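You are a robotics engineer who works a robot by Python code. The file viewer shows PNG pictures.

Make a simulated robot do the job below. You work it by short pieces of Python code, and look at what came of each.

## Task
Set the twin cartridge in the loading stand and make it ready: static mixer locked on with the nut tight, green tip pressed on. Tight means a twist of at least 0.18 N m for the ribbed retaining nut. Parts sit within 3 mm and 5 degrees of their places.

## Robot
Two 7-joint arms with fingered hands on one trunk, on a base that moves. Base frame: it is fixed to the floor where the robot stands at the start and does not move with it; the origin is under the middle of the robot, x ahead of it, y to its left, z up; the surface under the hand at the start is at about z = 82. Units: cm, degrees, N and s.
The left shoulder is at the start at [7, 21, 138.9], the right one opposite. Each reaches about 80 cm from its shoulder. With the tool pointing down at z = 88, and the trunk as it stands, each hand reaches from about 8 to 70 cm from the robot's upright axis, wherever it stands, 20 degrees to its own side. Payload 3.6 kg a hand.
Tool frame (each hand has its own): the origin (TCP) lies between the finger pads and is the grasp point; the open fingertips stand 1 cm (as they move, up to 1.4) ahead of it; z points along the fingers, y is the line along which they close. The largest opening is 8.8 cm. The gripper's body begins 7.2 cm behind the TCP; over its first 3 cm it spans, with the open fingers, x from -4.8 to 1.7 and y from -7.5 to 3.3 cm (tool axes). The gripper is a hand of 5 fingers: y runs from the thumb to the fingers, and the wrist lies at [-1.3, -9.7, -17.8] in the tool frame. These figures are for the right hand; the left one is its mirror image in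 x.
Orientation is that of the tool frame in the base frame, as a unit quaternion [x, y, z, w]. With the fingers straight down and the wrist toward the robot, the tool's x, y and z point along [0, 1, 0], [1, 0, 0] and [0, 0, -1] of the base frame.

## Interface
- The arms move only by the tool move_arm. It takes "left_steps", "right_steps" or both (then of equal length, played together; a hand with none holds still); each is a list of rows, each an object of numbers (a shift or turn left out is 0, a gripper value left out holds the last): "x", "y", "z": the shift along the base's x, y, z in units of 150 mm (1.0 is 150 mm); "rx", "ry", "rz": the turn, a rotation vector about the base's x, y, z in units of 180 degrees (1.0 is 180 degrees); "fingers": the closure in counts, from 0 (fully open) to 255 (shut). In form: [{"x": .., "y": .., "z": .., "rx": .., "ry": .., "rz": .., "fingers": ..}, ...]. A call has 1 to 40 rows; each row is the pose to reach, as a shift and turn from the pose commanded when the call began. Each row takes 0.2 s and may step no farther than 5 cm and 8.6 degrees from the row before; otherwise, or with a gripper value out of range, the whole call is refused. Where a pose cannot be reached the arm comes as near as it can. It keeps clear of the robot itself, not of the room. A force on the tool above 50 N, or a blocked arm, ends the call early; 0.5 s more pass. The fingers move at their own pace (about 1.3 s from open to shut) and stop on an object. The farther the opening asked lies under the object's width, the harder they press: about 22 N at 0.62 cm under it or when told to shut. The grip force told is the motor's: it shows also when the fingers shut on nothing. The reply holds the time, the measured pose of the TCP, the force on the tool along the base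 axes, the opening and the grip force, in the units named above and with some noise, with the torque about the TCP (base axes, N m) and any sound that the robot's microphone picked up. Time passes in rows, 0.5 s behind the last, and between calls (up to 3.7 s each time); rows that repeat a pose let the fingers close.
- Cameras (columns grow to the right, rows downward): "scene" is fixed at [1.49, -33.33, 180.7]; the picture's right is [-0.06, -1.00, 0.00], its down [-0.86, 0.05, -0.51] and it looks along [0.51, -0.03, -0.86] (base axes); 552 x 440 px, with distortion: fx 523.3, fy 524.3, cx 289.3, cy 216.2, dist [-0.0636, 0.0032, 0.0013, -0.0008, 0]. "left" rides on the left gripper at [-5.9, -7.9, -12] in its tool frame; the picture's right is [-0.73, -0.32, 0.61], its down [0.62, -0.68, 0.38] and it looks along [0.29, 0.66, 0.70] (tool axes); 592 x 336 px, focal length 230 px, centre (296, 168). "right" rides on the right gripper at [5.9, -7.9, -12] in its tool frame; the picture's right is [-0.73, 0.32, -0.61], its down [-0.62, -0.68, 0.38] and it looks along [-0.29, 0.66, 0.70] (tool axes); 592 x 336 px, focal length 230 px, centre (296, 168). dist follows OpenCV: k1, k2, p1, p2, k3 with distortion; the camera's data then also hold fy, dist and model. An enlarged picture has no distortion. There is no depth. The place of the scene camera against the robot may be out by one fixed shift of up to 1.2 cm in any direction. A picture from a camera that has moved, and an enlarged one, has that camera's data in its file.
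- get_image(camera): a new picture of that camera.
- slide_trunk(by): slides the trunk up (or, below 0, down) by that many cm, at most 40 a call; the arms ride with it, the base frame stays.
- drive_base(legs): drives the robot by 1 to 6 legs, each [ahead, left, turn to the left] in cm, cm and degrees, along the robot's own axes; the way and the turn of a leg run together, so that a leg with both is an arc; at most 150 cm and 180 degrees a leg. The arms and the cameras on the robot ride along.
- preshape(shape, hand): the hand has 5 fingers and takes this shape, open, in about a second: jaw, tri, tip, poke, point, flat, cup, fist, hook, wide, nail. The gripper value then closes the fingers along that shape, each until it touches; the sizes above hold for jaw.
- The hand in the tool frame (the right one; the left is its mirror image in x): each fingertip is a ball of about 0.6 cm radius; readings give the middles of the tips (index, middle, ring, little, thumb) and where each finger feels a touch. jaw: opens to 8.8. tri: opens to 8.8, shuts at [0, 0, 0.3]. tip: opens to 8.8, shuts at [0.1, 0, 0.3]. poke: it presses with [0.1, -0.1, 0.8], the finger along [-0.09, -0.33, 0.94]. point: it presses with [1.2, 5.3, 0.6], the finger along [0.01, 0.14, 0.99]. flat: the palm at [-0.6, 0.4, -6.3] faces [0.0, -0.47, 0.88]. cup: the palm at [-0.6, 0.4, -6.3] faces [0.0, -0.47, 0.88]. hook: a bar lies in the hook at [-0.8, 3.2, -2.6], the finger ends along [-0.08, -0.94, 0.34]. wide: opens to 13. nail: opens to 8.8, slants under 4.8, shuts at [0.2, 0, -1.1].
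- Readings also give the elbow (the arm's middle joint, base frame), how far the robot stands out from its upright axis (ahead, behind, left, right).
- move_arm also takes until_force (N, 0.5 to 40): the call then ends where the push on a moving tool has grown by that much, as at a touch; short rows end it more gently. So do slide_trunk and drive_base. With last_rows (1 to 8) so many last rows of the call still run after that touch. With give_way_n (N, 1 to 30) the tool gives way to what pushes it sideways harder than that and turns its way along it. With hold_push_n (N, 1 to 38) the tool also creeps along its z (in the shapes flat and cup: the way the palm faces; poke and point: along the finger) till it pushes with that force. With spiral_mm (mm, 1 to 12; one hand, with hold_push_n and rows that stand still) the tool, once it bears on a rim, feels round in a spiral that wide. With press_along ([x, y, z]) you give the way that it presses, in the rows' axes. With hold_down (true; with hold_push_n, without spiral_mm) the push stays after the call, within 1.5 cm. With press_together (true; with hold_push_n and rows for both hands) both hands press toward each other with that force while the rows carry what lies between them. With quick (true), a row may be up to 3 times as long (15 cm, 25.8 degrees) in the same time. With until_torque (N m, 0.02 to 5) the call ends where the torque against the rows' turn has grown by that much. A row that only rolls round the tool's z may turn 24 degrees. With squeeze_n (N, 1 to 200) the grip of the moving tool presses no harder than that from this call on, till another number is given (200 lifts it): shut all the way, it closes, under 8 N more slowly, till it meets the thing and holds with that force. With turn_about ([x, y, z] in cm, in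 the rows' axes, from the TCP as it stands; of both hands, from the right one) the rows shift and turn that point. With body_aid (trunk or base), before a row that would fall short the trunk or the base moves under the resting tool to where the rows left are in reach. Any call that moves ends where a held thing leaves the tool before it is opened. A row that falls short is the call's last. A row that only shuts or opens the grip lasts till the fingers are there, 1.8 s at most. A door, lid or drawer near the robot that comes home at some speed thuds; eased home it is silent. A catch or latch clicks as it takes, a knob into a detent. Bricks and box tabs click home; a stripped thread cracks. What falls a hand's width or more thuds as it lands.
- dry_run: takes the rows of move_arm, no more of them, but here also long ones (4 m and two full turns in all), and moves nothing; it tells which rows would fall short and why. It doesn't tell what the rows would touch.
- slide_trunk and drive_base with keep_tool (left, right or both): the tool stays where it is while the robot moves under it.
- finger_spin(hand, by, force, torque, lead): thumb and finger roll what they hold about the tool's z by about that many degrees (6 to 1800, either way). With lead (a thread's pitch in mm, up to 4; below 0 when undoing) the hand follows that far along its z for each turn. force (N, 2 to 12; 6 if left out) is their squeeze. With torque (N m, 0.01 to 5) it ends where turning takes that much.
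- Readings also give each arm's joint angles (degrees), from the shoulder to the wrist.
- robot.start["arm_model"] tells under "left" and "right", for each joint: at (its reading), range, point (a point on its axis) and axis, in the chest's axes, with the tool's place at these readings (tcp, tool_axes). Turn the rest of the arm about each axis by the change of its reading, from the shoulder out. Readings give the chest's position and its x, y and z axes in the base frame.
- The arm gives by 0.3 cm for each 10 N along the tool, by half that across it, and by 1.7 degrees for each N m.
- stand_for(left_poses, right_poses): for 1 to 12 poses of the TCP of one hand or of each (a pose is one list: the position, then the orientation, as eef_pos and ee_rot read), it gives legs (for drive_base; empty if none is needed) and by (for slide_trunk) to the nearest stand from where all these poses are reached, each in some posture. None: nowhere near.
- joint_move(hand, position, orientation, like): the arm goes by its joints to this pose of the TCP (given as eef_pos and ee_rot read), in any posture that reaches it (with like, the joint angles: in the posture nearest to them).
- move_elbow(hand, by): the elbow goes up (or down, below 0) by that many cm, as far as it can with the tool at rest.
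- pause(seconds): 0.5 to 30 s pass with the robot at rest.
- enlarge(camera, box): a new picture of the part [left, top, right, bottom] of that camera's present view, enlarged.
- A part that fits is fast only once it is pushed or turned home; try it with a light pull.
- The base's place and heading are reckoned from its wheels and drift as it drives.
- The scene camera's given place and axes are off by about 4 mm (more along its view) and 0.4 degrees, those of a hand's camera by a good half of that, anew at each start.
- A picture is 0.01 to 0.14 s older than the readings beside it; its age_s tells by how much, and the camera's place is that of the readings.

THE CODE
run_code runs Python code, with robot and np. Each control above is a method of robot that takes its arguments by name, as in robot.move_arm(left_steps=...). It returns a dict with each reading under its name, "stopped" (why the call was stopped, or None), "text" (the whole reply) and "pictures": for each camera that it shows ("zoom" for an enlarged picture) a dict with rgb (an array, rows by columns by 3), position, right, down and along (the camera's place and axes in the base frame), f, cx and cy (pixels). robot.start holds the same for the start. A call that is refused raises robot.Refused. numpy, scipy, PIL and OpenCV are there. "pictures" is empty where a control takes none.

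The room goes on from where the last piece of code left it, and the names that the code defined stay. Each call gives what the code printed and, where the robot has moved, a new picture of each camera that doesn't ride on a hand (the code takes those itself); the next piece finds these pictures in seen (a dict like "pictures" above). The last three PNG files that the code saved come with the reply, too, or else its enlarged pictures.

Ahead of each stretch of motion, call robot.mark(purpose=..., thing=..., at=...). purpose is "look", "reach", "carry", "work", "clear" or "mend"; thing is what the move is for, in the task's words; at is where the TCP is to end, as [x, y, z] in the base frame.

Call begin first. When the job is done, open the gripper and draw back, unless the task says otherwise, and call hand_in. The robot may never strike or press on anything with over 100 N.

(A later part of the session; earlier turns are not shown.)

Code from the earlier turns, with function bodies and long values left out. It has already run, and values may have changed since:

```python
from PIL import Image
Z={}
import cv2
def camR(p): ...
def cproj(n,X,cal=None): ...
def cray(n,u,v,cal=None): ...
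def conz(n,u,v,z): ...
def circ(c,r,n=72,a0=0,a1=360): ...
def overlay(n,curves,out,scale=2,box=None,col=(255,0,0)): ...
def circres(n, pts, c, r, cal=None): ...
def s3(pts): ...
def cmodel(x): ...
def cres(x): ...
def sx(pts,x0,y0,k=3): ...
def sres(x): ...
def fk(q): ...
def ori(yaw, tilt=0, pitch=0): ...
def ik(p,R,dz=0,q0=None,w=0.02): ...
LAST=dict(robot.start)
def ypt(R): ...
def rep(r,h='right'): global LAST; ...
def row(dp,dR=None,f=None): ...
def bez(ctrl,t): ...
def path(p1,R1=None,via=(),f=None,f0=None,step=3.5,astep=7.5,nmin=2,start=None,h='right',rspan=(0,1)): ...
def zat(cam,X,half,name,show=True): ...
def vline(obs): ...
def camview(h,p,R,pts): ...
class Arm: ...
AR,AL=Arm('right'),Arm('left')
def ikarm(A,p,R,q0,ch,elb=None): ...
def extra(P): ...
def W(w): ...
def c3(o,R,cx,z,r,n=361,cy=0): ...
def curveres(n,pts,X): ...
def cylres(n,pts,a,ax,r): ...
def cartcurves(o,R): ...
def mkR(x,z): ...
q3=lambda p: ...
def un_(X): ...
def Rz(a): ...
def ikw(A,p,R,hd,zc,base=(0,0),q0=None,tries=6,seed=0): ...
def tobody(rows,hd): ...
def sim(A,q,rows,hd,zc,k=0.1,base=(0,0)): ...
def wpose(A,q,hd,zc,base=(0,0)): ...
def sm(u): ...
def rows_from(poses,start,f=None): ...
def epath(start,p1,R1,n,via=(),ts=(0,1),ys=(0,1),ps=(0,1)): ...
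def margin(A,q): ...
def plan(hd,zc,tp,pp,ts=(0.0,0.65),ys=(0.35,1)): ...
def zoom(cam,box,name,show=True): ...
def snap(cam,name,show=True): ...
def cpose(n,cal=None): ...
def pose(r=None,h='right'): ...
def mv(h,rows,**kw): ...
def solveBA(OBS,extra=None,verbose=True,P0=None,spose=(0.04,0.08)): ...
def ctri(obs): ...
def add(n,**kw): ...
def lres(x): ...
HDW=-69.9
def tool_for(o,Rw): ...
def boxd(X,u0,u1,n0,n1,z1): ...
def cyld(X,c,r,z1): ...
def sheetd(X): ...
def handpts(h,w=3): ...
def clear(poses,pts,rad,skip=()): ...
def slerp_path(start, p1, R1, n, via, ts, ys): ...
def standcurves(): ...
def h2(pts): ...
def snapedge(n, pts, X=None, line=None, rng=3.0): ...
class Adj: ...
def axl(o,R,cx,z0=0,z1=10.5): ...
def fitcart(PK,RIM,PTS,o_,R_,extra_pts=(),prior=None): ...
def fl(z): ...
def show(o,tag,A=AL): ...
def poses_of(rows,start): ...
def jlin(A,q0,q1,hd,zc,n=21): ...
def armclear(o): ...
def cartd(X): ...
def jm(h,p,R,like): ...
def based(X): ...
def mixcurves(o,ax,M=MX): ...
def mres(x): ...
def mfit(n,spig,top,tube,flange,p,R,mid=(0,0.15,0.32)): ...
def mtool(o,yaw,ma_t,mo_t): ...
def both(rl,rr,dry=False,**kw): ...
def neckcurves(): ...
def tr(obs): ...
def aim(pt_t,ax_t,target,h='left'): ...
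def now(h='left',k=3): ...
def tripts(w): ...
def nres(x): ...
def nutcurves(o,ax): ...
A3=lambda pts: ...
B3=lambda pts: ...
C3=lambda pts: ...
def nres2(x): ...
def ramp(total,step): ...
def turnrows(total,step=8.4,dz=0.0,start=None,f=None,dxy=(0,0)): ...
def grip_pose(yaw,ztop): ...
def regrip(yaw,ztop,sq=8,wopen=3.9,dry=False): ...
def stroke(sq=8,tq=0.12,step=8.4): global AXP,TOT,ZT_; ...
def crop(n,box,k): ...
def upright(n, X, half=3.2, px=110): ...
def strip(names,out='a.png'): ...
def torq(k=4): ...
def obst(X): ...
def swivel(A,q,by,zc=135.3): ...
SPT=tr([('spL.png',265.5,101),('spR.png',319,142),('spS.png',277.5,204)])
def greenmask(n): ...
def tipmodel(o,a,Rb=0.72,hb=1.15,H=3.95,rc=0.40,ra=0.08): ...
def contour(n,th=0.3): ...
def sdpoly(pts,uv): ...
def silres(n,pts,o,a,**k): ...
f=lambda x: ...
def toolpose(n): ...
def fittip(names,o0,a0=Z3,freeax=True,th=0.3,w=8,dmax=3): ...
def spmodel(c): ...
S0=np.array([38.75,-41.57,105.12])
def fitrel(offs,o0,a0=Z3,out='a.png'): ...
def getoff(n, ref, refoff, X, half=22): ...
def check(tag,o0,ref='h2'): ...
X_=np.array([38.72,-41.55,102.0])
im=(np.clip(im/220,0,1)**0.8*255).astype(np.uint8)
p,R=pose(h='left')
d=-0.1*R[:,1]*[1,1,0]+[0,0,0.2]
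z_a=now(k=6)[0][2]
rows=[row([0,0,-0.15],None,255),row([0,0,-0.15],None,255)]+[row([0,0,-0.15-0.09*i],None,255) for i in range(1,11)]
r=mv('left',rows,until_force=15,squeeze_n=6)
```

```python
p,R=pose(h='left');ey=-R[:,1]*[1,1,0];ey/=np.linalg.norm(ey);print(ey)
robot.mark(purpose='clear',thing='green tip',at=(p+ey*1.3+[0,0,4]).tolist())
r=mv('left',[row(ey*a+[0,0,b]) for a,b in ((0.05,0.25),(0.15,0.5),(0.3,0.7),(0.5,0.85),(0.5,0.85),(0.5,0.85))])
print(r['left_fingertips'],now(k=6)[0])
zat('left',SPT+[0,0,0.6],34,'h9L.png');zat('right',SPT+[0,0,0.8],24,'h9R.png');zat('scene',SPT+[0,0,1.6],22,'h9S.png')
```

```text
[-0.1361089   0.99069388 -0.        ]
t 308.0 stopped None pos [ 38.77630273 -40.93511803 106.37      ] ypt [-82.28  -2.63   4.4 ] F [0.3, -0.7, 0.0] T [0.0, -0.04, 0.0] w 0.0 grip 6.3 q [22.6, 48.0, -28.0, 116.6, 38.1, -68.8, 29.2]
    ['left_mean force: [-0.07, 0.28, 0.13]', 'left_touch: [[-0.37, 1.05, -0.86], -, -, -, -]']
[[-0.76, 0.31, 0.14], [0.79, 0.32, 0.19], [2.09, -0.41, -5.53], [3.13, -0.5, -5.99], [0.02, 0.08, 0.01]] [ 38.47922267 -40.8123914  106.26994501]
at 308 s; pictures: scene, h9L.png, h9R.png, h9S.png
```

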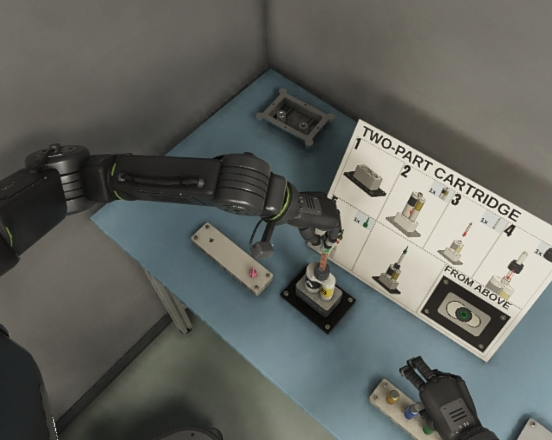

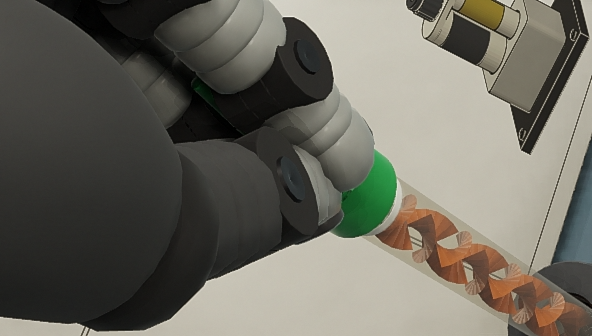

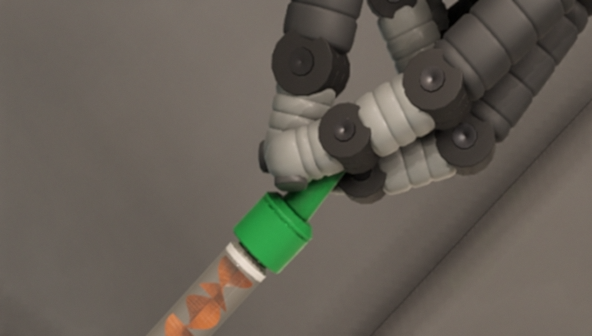

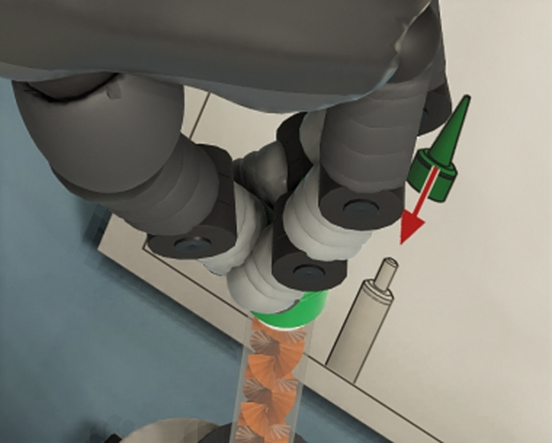

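```python
p,R=pose(h='left');ex=R[:,0]*[1,1,0];q0=np.array(LAST['left_joint angles'])
seq=[(0.2,-0.08,0.3,255),(0.5,-0.1,0.9,255),(0.9,-0.1,1.8,255),(1.6,0,2.8,255),(2.8,0.4,3.4,255),(4.2,1.0,3.5,W(1.5)),(5.2,1.5,3.2,W(3.0)),(5.6,1.8,3.0,W(4.0))]
rows=[row(ey*a+ex*b+[0,0,c],None,f) for a,b,c,f in seq]
o=sim(AL,q0,rows,HDW,135.3);show(o,'up');print(armclear(o));dr=mv('left',rows,dry=True)['text'];print(dr)
assert 'every row is in reach' in dr and min(margin(AL,x[0]) for x in o)>3 and max(un_(x[1][3])[0] for x in o)<41
r=mv('left',rows);print(un_(r['left_elbow']))
X_=np.array([38.72,-41.55,102.0])
zat('right',X_,44,'m2R.png',False);zat('scene',X_,30,'m2S.png',False);zat('left',X_+[0,0,1],60,'m2L.png',False)
im=np.hstack([upright(n,X_,9,45)[:,280:530] for n in ('m2R.png','m2S.png','m2L.png')]).astype(float);im=(np.clip(im/220,0,1)**0.8*255).astype(np.uint8);im[::5,125::250]=[255,0,0];Image.fromarray(im).save('a.png')
zat('right',SPT+[0,0,0.8],24,'h10R.png');zat('scene',SPT+[0,0,1.6],22,'h10S.png')
```

```text
up min margin 13 maxstep 4.0 q [ 24.  70. -35. 128.  46. -60.  42.] elbow u,n,z [ 41. -22. 125.] max elbow u 41.12 wrist [ 14. -11. 126.]
{'wall': (3.7, 7)}
every row is in reach
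left fingertips at the last pose, as now bent (base frame): [[39.4, -35.0, 109.1], [40.9, -34.8, 109.1], [42.3, -33.4, 114.6], [43.3, -33.1, 115.0], [40.1, -34.7, 109.2]]
Traceback (most recent call last):
  File "code147", line 6, in <module>
    assert 'every row is in reach' in dr and min(margin(AL,x[0]) for x in o)>3 and max(un_(x[1][3])[0] for x in o)<41
           ^^^^^^^^^^^^^^^^^^^^^^^^^^^^^^^^^^^^^^^^^^^^^^^^^^^^^^^^^^^^^^^^^^^^^^^^^^^^^^^^^^^^^^^^^^^^^^^^^^^^^^^^^^
AssertionError
at 308 s; pictures: scene
```

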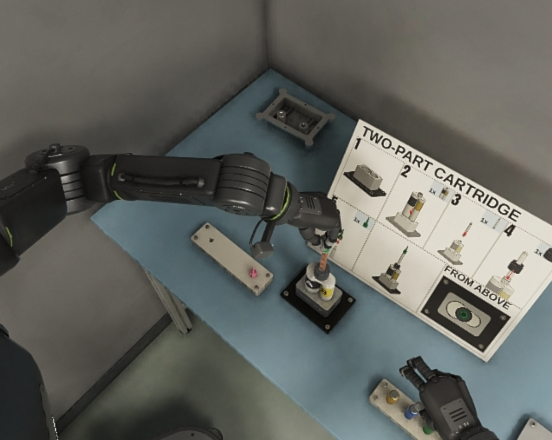

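```python
seq=[(0.2,-0.08,0.3,255),(0.5,-0.1,0.9,255),(0.9,-0.1,1.8,255),(1.4,0,2.7,255),(2.2,0.3,3.2,255),(3.0,0.8,3.3,W(1.5)),(3.4,1.2,3.3,W(3.0))]
rows=[row(ey*a+ex*b+[0,0,c],None,f) for a,b,c,f in seq]
o=sim(AL,q0,rows,HDW,135.3);show(o,'up');print(armclear(o));dr=mv('left',rows,dry=True)['text']
assert 'every row is in reach' in dr and min(margin(AL,x[0]) for x in o)>3 and max(un_(x[1][3])[0] for x in o)<41
r=mv('left',rows);print(un_(r['left_elbow']))
X_=np.array([38.72,-41.55,102.0])
zat('right',X_,44,'m2R.png',False);zat('scene',X_,30,'m2S.png',False);zat('left',X_+[0,0,1],60,'m2L.png',False)
im=np.hstack([upright(n,X_,9,45)[:,280:530] for n in ('m2R.png','m2S.png','m2L.png')]).astype(float);im=(np.clip(im/220,0,1)**0.8*255).astype(np.uint8);im[::5,125::250]=[255,0,0];Image.fromarray(im).save('a.png')
zat('right',SPT+[0,0,0.8],24,'h10R.png');zat('scene',SPT+[0,0,1.6],22,'h10S.png')
```

```text
up min margin 13 maxstep 3.0 q [ 29.  64. -37. 125.  45. -63.  40.] elbow u,n,z [ 39. -21. 123.] max elbow u 39.06 wrist [ 12. -10. 127.]
{'wall': (5.7, 6)}
t 310.1 stopped None pos [ 39.50473518 -37.43484859 109.65      ] ypt [-82.28  -2.63   4.4 ] F [0.4, 0.3, -1.0] T [-0.01, -0.03, 0.03] w 3.03 grip 0.1 q [21.5, 58.2, -26.2, 124.6, 44.3, -68.5, 34.1]
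    []
[ 38.21 -22.68 119.95]
at 310 s; pictures: scene, a.png, h10R.png, h10S.png
```

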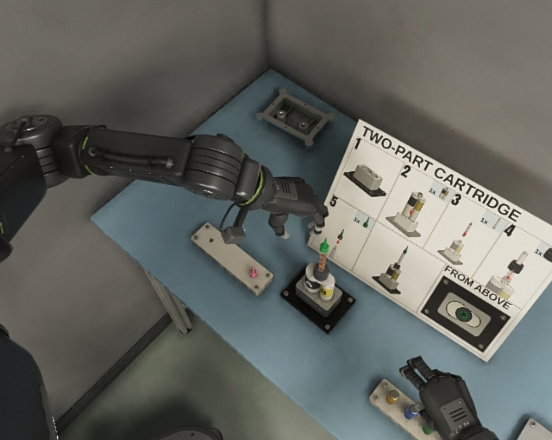

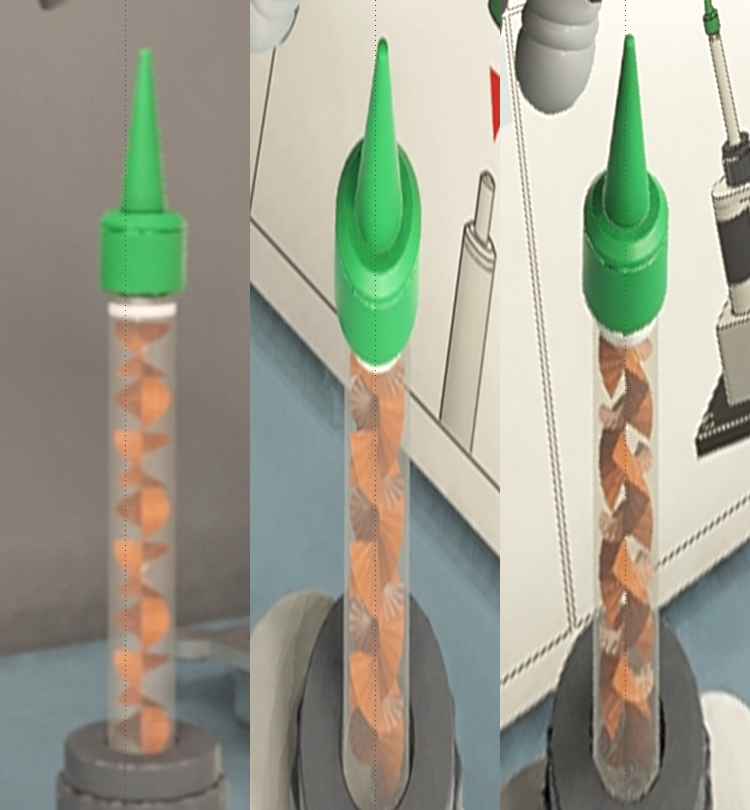

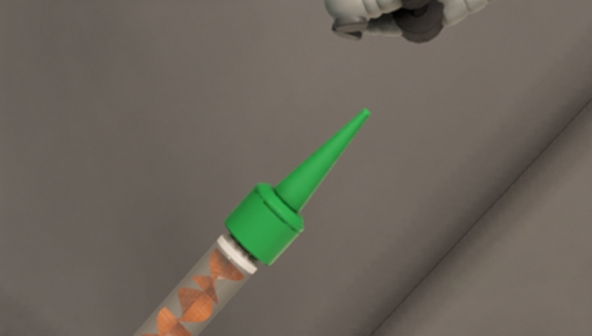

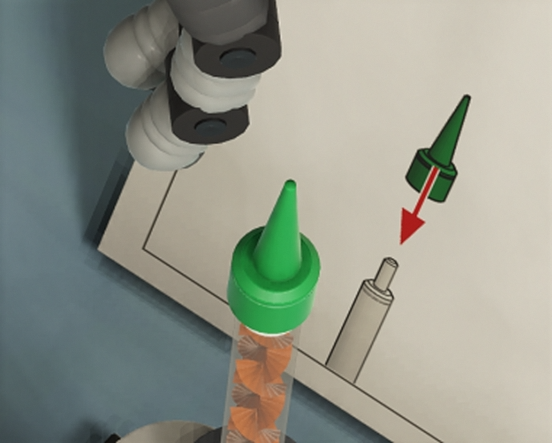

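```python
zat('left',SPT+[0,0,0.8],40,'h10L.png',False)
oF,aF=fittip(['h10S.png','h10R.png','h10L.png'],S0-[0,0,1.1]);print('tip lean',np.degrees(np.arccos(aF[2])).round(1),'base-spout top',(oF-S0).round(2))
zat('right',np.array([38.7,-41.5,90.5]),48,'f_R.png');zat('scene',np.array([38.7,-41.5,93]),52,'f_S.png');zat('left',np.array([38.7,-41.5,92]),62,'f_L.png')
```

```text
tip base [ 38.84 -41.61 103.81] axis [-0.013 -0.022  1.   ] shifts [ 0.26  0.01 -0.03 -0.13] med res 0.27
tip lean 1.5 base-spout top [ 0.09 -0.04 -1.31]
at 310 s; pictures: f_R.png, f_S.png, f_L.png
```

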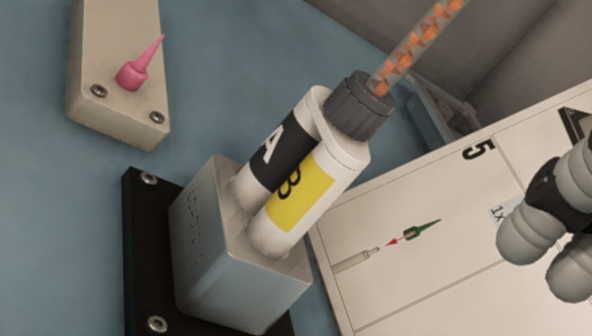

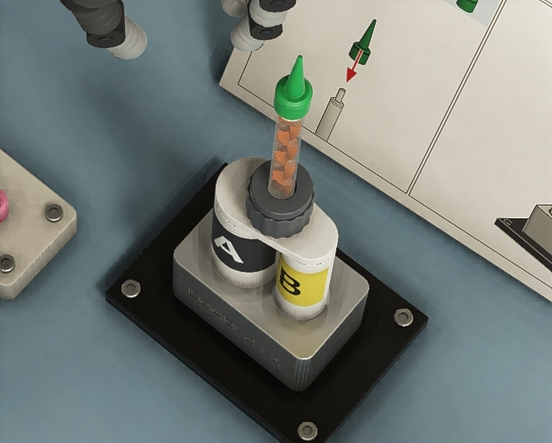

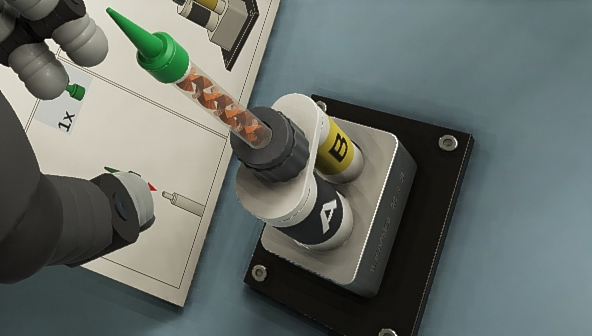

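```python
p,R=pose(h='left');q0=np.array(LAST['left_joint angles'])
pe=np.array([38.76,-41.56,104.9])
pts=[(39.35,-38.2,109.65),(39.1,-39.5,109.6),(38.9,-40.7,109.3),(38.8,-41.35,108.5),(38.76,-41.56,107.3),(38.76,-41.56,106.1),(38.76,-41.56,105.25),tuple(pe)]
rows=[row(np.array(x)-p,None,W(3.0) if i<4 else W(2.4)) for i,x in enumerate(pts)]
o=sim(AL,q0,rows,HDW,135.3);show(o,'in')
ap=np.array([38.78,-41.62,107.95])
tp,tr_=tripts(3.0);print(min((np.linalg.norm((tp@R.T+np.array(x))[:,None]-np.linspace(ap,ap-[0,0,2.7],10)[None],axis=2)-tr_[:,None]-np.linspace(0.1,0.39,10)[None]).min() for x in pts))
robot.mark(purpose='reach',thing='green tip',at=pe.tolist())
r=mv('left',rows);print(r['left_fingertips'],now(k=6)[0])
zat('left',SPT+[0,0,0.6],34,'k1L.png');zat('right',SPT+[0,0,0.8],24,'k1R.png');zat('scene',SPT+[0,0,1.6],22,'k1S.png')
oL,aL=fittip(['k1L.png','k1R.png','k1S.png'],S0-[0,0,1.1])
pt,Rt=toolpose('k1L.png');print('base in tool',(Rt.T@(oL-pt)).round(2),'axis pt',(Rt.T@(oL+0.65*aL-pt)).round(2))
```

```text
in min margin 13 maxstep 4.0 q [ 33.  55. -45. 114.  39. -60.  38.] elbow u,n,z [ 35. -20. 120.] max elbow u 37.48 wrist [  9.  -8. 122.]
0.840770966145751
t 312.1 stopped None pos [ 38.79787155 -41.54547431 104.88      ] ypt [-82.28  -2.63   4.4 ] F [0.4, -0.3, 0.5] T [-0.02, 0.02, 0.01] w 2.33 grip 0.1 q [24.4, 48.9, -32.3, 114.2, 37.4, -65.4, 30.8]
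    []
[[-0.71, 1.8, 0.44], [0.65, 1.89, 0.43], [2.11, -0.56, -4.55], [3.13, -0.72, -5.14], [0.03, -1.82, 0.23]] [ 38.6366124  -41.47637406 104.76601638]
tip base [ 38.81 -41.6  103.95] axis [-0.017 -0.022  1.   ] shifts [ 0.16  0.14 -0.    0.04] med res 0.3
base in tool [0.2  0.08 0.81] axis pt [0.15 0.14 0.17]
at 312 s; pictures: scene, k1L.png, k1R.png, k1S.png
```

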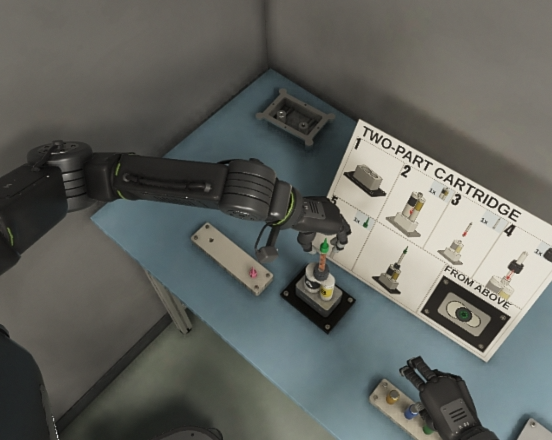

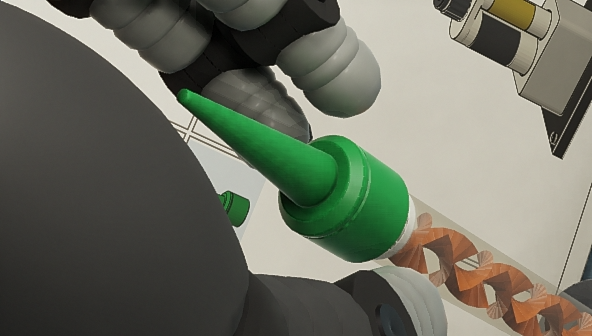

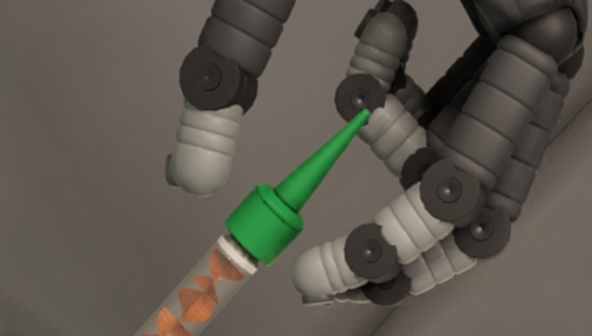

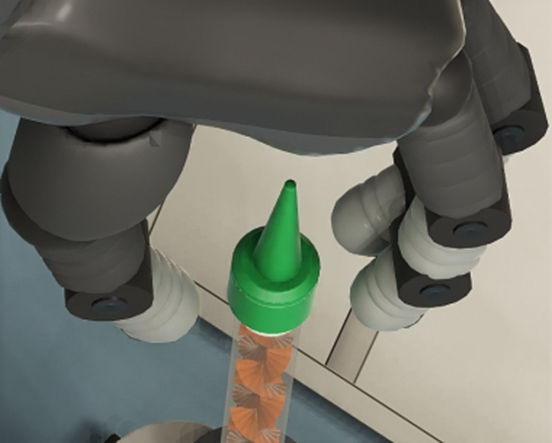

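```python
p,R=pose(h='left')
robot.mark(purpose='work',thing='green tip',at=(p+[0,0,0.3]).tolist())
r=mv('left',[row([0,0,0.1],None,W(1.8)),row([0,0,0.1],None,255),row([0,0,0.1],None,255),row([0,0,0.22],None,255),row([0,0,0.34],None,255),row([0,0,0.34],None,255),row([0,0,0.34],None,255)],squeeze_n=5)
print(r['left_fingertips'],now(k=6)[0])
zat('left',SPT+[0,0,0.6],34,'k2L.png',False);zat('right',SPT+[0,0,0.8],24,'k2R.png');zat('scene',SPT+[0,0,1.6],22,'k2S.png')
def pair(n1,n2,X,half=50):
    out=[]
    for n in (n1,n2):
        c=cproj(n,X).astype(int);out.append(cv2.resize(np.asarray(Z[n]['rgb']).astype(np.uint8)[c[1]-half:c[1]+half,c[0]-half:c[0]+half],None,fx=5,fy=5,interpolation=cv2.INTER_CUBIC))
    return np.hstack(out)
Image.fromarray(np.vstack([pair('k1R.png','k2R.png',S0-[0,0,1.3]),pair('k1S.png','k2S.png',S0-[0,0,2.3])])).save('a.png')
```

```text
t 314.7 stopped None pos [ 38.64912939 -41.45341036 105.1       ] ypt [-82.28  -2.63   4.4 ] F [-0.5, 0.4, -1.9] T [0.01, -0.01, 0.01] w 0.59 grip 4.6 q [24.6, 49.1, -32.2, 114.6, 37.7, -65.7, 30.9]
    ['left_mean force: [0.0, -0.37, -2.16]', 'left_touch: [[-0.4, 0.76, 0.32], [0.4, 0.62, 0.3], -, -, [-0.05, -0.56, 0.28]]']
[[-0.63, 0.86, 0.39], [0.67, 0.88, 0.39], [2.15, -0.42, -5.28], [3.05, -0.51, -5.78], [0.06, -1.01, 0.31]] [ 38.56823132 -41.44591758 105.05141135]
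at 315 s; pictures: scene, k2R.png, k2S.png, a.png
```

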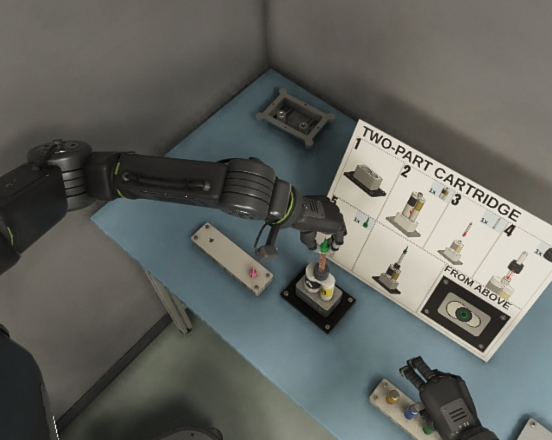

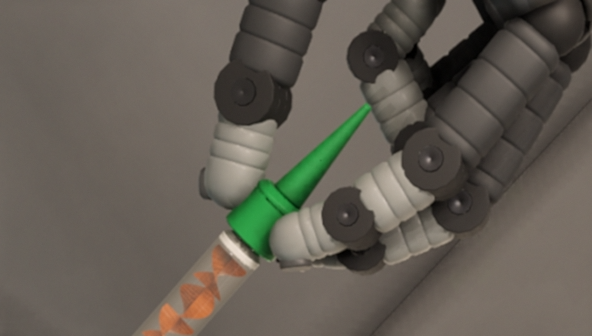

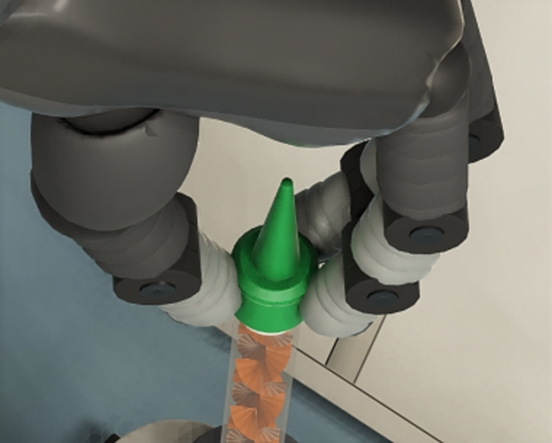

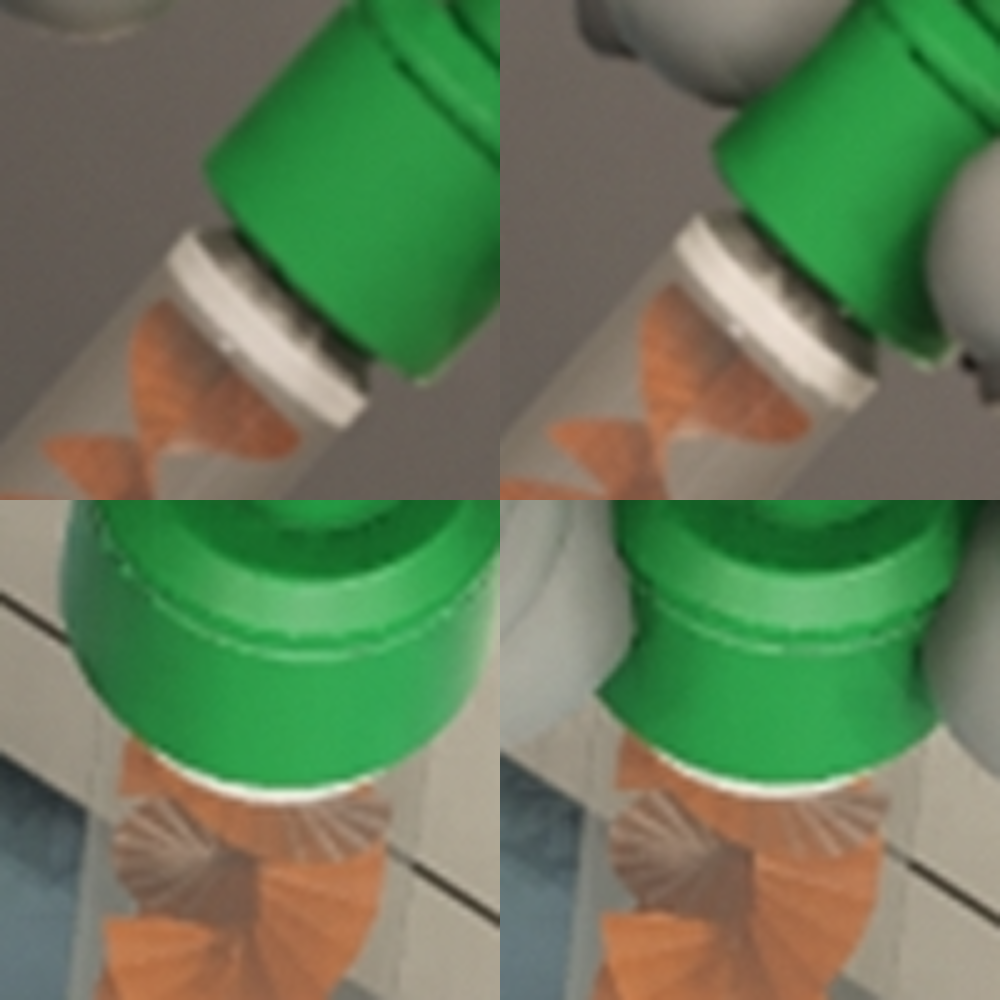

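```python
p,R=pose(h='left');q0=np.array(LAST['left_joint angles']);ps_=p-[0,0,0.3]
def tipclear(poses,w):
    tp,tr_=tripts(w);C=np.linspace([38.78,-41.6,107.95],[38.78,-41.6,104.0],16);rad=np.r_[np.linspace(0.1,0.39,11),[0.71]*5]
    return [round(float((np.linalg.norm((tp@R_.T+p_)[:,None]-C[None],axis=2)-tr_[:,None]-rad[None]).min()),1) for p_,R_ in poses]
for pe,a in (([47,-34,108],(-82,-8,5)),([48,-33,106],(-82,-8,8)),([49,-33,108],(-75,-8,10)),([50,-32,106],(-80,-8,10)),([48,-35,110],(-82,-8,8))):
    pe=np.array(pe,float);Re=ori(*a)
    rows=path(pe,Re,via=[ps_+[0.5,0,4.5],ps_+[5,1,5.5]],h='left',start=(ps_,R),step=2.2,rspan=(0.3,1))
    o=sim(AL,q0,rows,HDW,135.3);show(o,str(pe));po=poses_of(rows,(ps_,R));c=clear(po,*tripts(4.0));print('   ',armclear(o),c['sheet'],c['wall'],tipclear(po,4.0))
```

```text
[ 47. -34. 108.] min margin 15 maxstep 6.0 q [ 16.  79. -29. 116.  64. -41.  28.] elbow u,n,z [ 44. -24. 129.] max elbow u 43.91 wrist [ 21.  -6. 125.]
    {'wall': (0.9, 8)} (15.6, 7, 13) (25.2, 8, 1) [1.1, 1.5, 1.6, 2.5, 3.9, 5.5, 7.0, 8.0, 8.3]
[ 48. -33. 106.] min margin 15 maxstep 7.0 q [  9.  83. -29. 116.  60. -31.  30.] elbow u,n,z [ 45. -25. 130.] max elbow u 44.69 wrist [ 23.  -7. 123.]
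    {'wall': (0.1, 9)} (14.8, 7, 13) (23.3, 9, 1) [1.1, 1.4, 1.5, 2.3, 3.7, 5.3, 6.8, 8.1, 8.9, 9.2]
[ 49. -33. 108.] min margin 15 maxstep 7.0 q [  6.  86. -26. 119.  49. -32.  49.] elbow u,n,z [ 45. -25. 132.] max elbow u 45.12 wrist [ 23.  -8. 124.]
    {'wall': (-0.3, 9)} (15.1, 7, 13) (23.4, 9, 1) [1.1, 1.4, 1.5, 2.5, 4.1, 5.9, 7.8, 9.6, 10.6, 11.0]
[ 50. -32. 106.] min margin 15 maxstep 8.0 q [  5.  88. -29. 115.  58. -23.  36.] elbow u,n,z [ 45. -25. 133.] max elbow u 45.26 wrist [ 25.  -7. 122.]
    {'wall': (-0.5, 10)} (14.4, 8, 13) (21.2, 10, 1) [1.1, 1.4, 1.5, 2.2, 3.8, 5.5, 7.3, 8.9, 10.4, 11.3, 11.7]
[ 48. -35. 110.] min margin 15 maxstep 6.0 q [ 17.  80. -28. 116.  66. -40.  27.] elbow u,n,z [ 44. -24. 130.] max elbow u 43.99 wrist [ 22.  -5. 127.]
    {'wall': (0.8, 8)} (15.5, 7, 13) (24.7, 8, 1) [1.1, 1.5, 1.6, 2.6, 4.2, 5.9, 7.7, 8.9, 9.3]
at 315 s; pictures: none, as the robot has not moved
```

```python
res=[]
for x in (30,34,38,43,47,50):
  for y in (-48,-44,-40):
    for z in (111,114,117):
      for a in ((-82,-3,5),(-82,-12,15),(-82,-20,25)):
        pe=np.array([x,y,z],float);Re=ori(*a)
        rows=path(pe,Re,via=[ps_+[0,0,5],ps_+[0,0,7]],h='left',start=(ps_,R),step=2.4,rspan=(0.3,1))
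        o=sim(AL,q0,rows,HDW,135.3);um=max(un_(x_[1][3])[0] for x_ in o);mg=min(margin(AL,x_[0]) for x_ in o)
        if um>39.5 or mg<9: continue
        po=poses_of(rows,(ps_,R));tc=tipclear(po,4.0);c=clear(po,*tripts(4.0))
        res.append((tc[-1],min(tc),um,round(mg),c['sheet'][0],(x,y,z),a,len(rows),o[-1][0].round()))
res.sort(key=lambda t:-t[0])
for t_ in res[:16]: print(t_)
```

```text
(13.7, 1.1, np.float64(34.75), 12, 11.1, (50, -48, 117), (-82, -3, 5), 11, array([ 60.,  55., -49.,  90.,  65., -64.,  16.]))
(13.4, 1.1, np.float64(35.55), 13, 11.3, (50, -48, 117), (-82, -12, 15), 11, array([ 47.,  57., -37.,  93.,  67., -52.,  16.]))
(13.1, 1.1, np.float64(36.28), 13, 13.0, (50, -44, 117), (-82, -3, 5), 11, array([ 55.,  62., -45.,  99.,  66., -63.,  19.]))
(12.9, 1.1, np.float64(36.86), 13, 11.5, (50, -48, 117), (-82, -20, 25), 11, array([ 37.,  59., -29.,  96.,  69., -39.,  19.]))
(12.7, 1.1, np.float64(38.43), 13, 13.2, (50, -44, 117), (-82, -12, 15), 11, array([ 40.,  65., -33., 101.,  70., -50.,  19.]))
(12.3, 1.1, np.float64(34.47), 11, 15.8, (30, -48, 117), (-82, -12, 15), 10, array([ 53.,  46., -52., 119.,  38., -67.,  56.]))
(12.1, 1.1, np.float64(34.47), 12, 15.8, (30, -48, 117), (-82, -20, 25), 10, array([ 37.,  45., -40., 122.,  27., -59.,  59.]))
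(12.1, 1.1, np.float64(34.76), 13, 9.1, (50, -48, 114), (-82, -3, 5), 11, array([ 56.,  54., -47.,  89.,  62., -61.,  16.]))
(11.7, 1.1, np.float64(34.58), 12, 15.7, (30, -44, 117), (-82, -12, 15), 10, array([ 49.,  52., -50., 127.,  38., -68.,  59.]))
(11.7, 1.1, np.float64(35.55), 13, 9.3, (50, -48, 114), (-82, -12, 15), 11, array([ 43.,  56., -36.,  92.,  66., -49.,  15.]))
(11.6, 1.1, np.float64(34.63), 12, 12.8, (47, -48, 117), (-82, -3, 5), 10, array([ 60.,  55., -50.,  95.,  62., -65.,  22.]))
(11.5, 1.1, np.float64(35.2), 12, 15.7, (30, -44, 117), (-82, -20, 25), 10, array([ 31.,  51., -37., 131.,  27., -59.,  62.]))
(11.5, 1.1, np.float64(36.21), 13, 11.2, (50, -44, 114), (-82, -3, 5), 10, array([ 49.,  61., -43.,  98.,  64., -61.,  18.]))
(11.3, 1.1, np.float64(39.25), 12, 15.8, (47, -40, 117), (-82, -3, 5), 9, array([ 47.,  69., -40., 112.,  65., -63.,  26.]))
(11.3, 1.1, np.float64(36.8), 13, 9.5, (50, -48, 114), (-82, -20, 25), 11, array([ 34.,  58., -30.,  94.,  68., -35.,  17.]))
(11.2, 1.1, np.float64(35.24), 13, 13.0, (47, -48, 117), (-82, -12, 15), 10, array([ 46.,  56., -37.,  99.,  62., -54.,  23.]))
at 315 s; pictures: none, as the robot has not moved
```

```python
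pe=np.array([47.5,-44.5,117.]);Re=ori(-82,-8,10)
rows=path(pe,Re,via=[ps_+[0,0,5],ps_+[0,0,7]],h='left',start=(ps_,R),step=2.4,rspan=(0.3,1),f=W(7.0),f0=W(3.5))
rows=[dict(a,z=a['z']-0.3/15) for a in rows]
pre=[row([0,0,-0.15],None,255),row([0,0,-0.3],None,255),row([0,0,-0.3],None,255),row([0,0,-0.3],None,W(3.5))]
o=sim(AL,q0,pre+rows,HDW,135.3);show(o,'out');po=poses_of(rows,(p,R));print(armclear(o),tipclear(po,3.5),clear(po,*tripts(7.0))['sheet'])
dr=mv('left',pre+rows,dry=True)['text'];print(dr)
assert 'every row is in reach' in dr and max(un_(x_[1][3])[0] for x_ in o)<40
robot.mark(purpose='clear',thing='green tip',at=pe.tolist())
r=mv('left',pre+rows);print(un_(r['left_elbow']))
X_=np.array([38.72,-41.55,102.0])
zat('right',X_,44,'m3R.png',False);zat('scene',X_,30,'m3S.png',False)
zat('right',SPT+[0,0,0.8],24,'z1R.png',False);zat('scene',SPT+[0,0,1.6],22,'z1S.png',False)
oF,aF=fittip(['z1S.png','z1R.png'],S0-[0,0,1.1]);print('tip lean',np.degrees(np.arccos(aF[2])).round(1))
zat('right',np.array([38.7,-41.5,97]),75,'f2R.png');zat('scene',np.array([38.7,-41.5,93]),52,'f2S.png')
im=np.hstack([upright(n,X_,9,45)[:,280:530] for n in ('m3R.png','m3S.png')]).astype(float);im=(np.clip(im/220,0,1)**0.8*255).astype(np.uint8);im[::5,125::250]=[255,0,0];Image.fromarray(im).save('a.png')
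```

```text
out min margin 15 maxstep 4.0 q [ 48.  63. -41. 103.  65. -57.  24.] elbow u,n,z [ 37. -18. 126.] max elbow u 36.89 wrist [ 15.   0. 133.]
{} [0.9, 1.3, 1.6, 2.4, 3.9, 5.7, 7.6, 9.5, 10.7, 11.1] (13.6, 9, 12)
every row is in reach
left fingertips at the last pose, as now bent (base frame): [[47.5, -44.9, 116.9], [48.8, -44.7, 116.7], [50.6, -42.0, 121.9], [51.6, -41.8, 122.2], [47.8, -43.0, 116.6]]
t 319.8 stopped None pos [ 47.66487945 -44.71829183 117.03      ] ypt [-82.03  -7.84  10.36] F [-0.6, 0.8, 0.2] T [0.01, -0.03, 0.02] w 6.98 grip 0.1 q [38.1, 54.3, -24.2, 103.3, 59.1, -65.8, 18.5]
    []
[ 35.16 -18.78 122.24]
tip base [ 38.63 -41.59 104.24] axis [-0.015 -0.013  1.   ] shifts [0.04 0.41] med res 0.27
tip lean 1.1
at 320 s; pictures: scene, f2R.png, f2S.png, a.png
```

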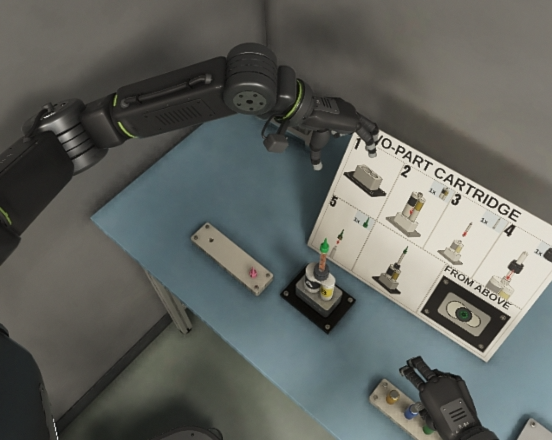

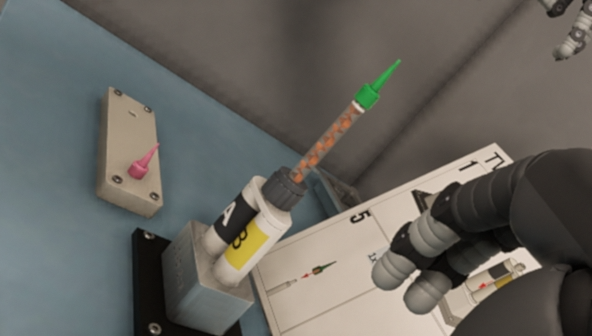

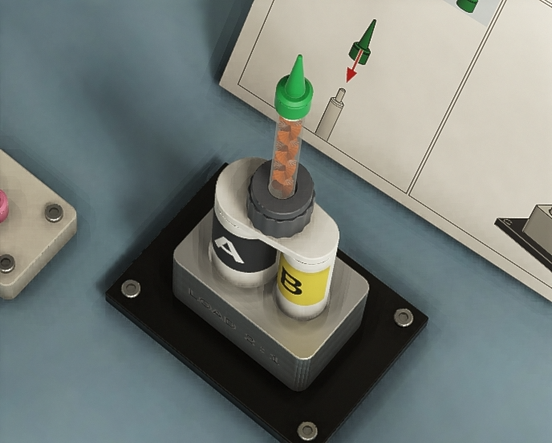

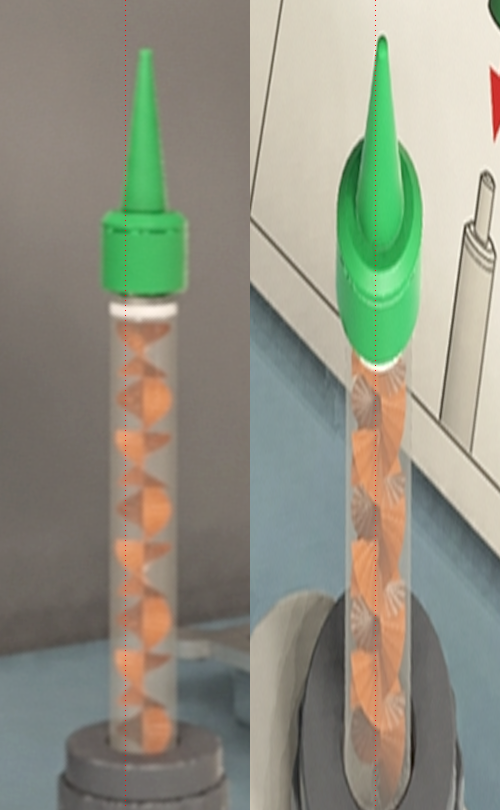

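```python
zat('right',np.array([38.7,-41.5,90.5]),48,'f3R.png')
def shift(n1,n2,c,half):
    g=lambda n:cv2.cvtColor(np.asarray(Z[n]['rgb']).astype(np.uint8),cv2.COLOR_RGB2GRAY).astype(np.float32)
    up=lambda I:cv2.resize(I,None,fx=4,fy=4,interpolation=cv2.INTER_CUBIC)
    T=cv2.getRectSubPix(g(n1),(2*half+1,)*2,c);S_=cv2.getRectSubPix(g(n2),(2*half+41,)*2,c)
    _,mx,_,loc=cv2.minMaxLoc(cv2.matchTemplate(up(S_),up(T),cv2.TM_CCOEFF_NORMED));return np.array(loc)/4-20,round(mx,2)
print('right: label',shift('f_R.png','f3R.png',(290.,175.),30),'nut',shift('f_R.png','f3R.png',(357.,108.),30),'stand',shift('f_R.png','f3R.png',(160.,195.),30),'px/cm',Z['f3R.png']['f']/np.linalg.norm(cpose('f3R.png')[0]-[38.7,-41.5,90.5]))
print('scene: label',shift('f_S.png','f2S.png',(290.,280.),20),'nut',shift('f_S.png','f2S.png',(283.,208.),25),'stand',shift('f_S.png','f2S.png',(300.,365.),25))
print(LAST['left_gripper_width'],LAST['right_gripper_width'],LAST['left_wrist_force'],LAST['right_wrist_force'],LAST['stops so far'])
```

```text
right: label (array([1., 1.]), 0.99) nut (array([0.5, 0.5]), 0.99) stand (array([0.25, 0.25]), 1.0) px/cm 19.09434163415675
scene: label (array([ 1.25, -0.5 ]), 0.99) nut (array([ 0.75, -0.25]), 0.97) stand (array([0., 0.]), 1.0)
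6.98 4.46 [-0.6, 0.8, 0.2] [0.1, -0.5, 0.3] 3
at 320 s; pictures: f3R.png
```

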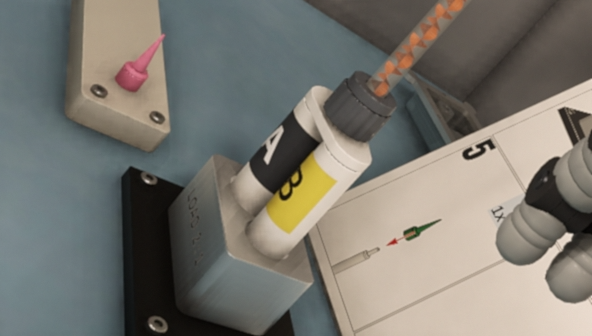

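Request:
hand_in()

```text
Handed in.
```

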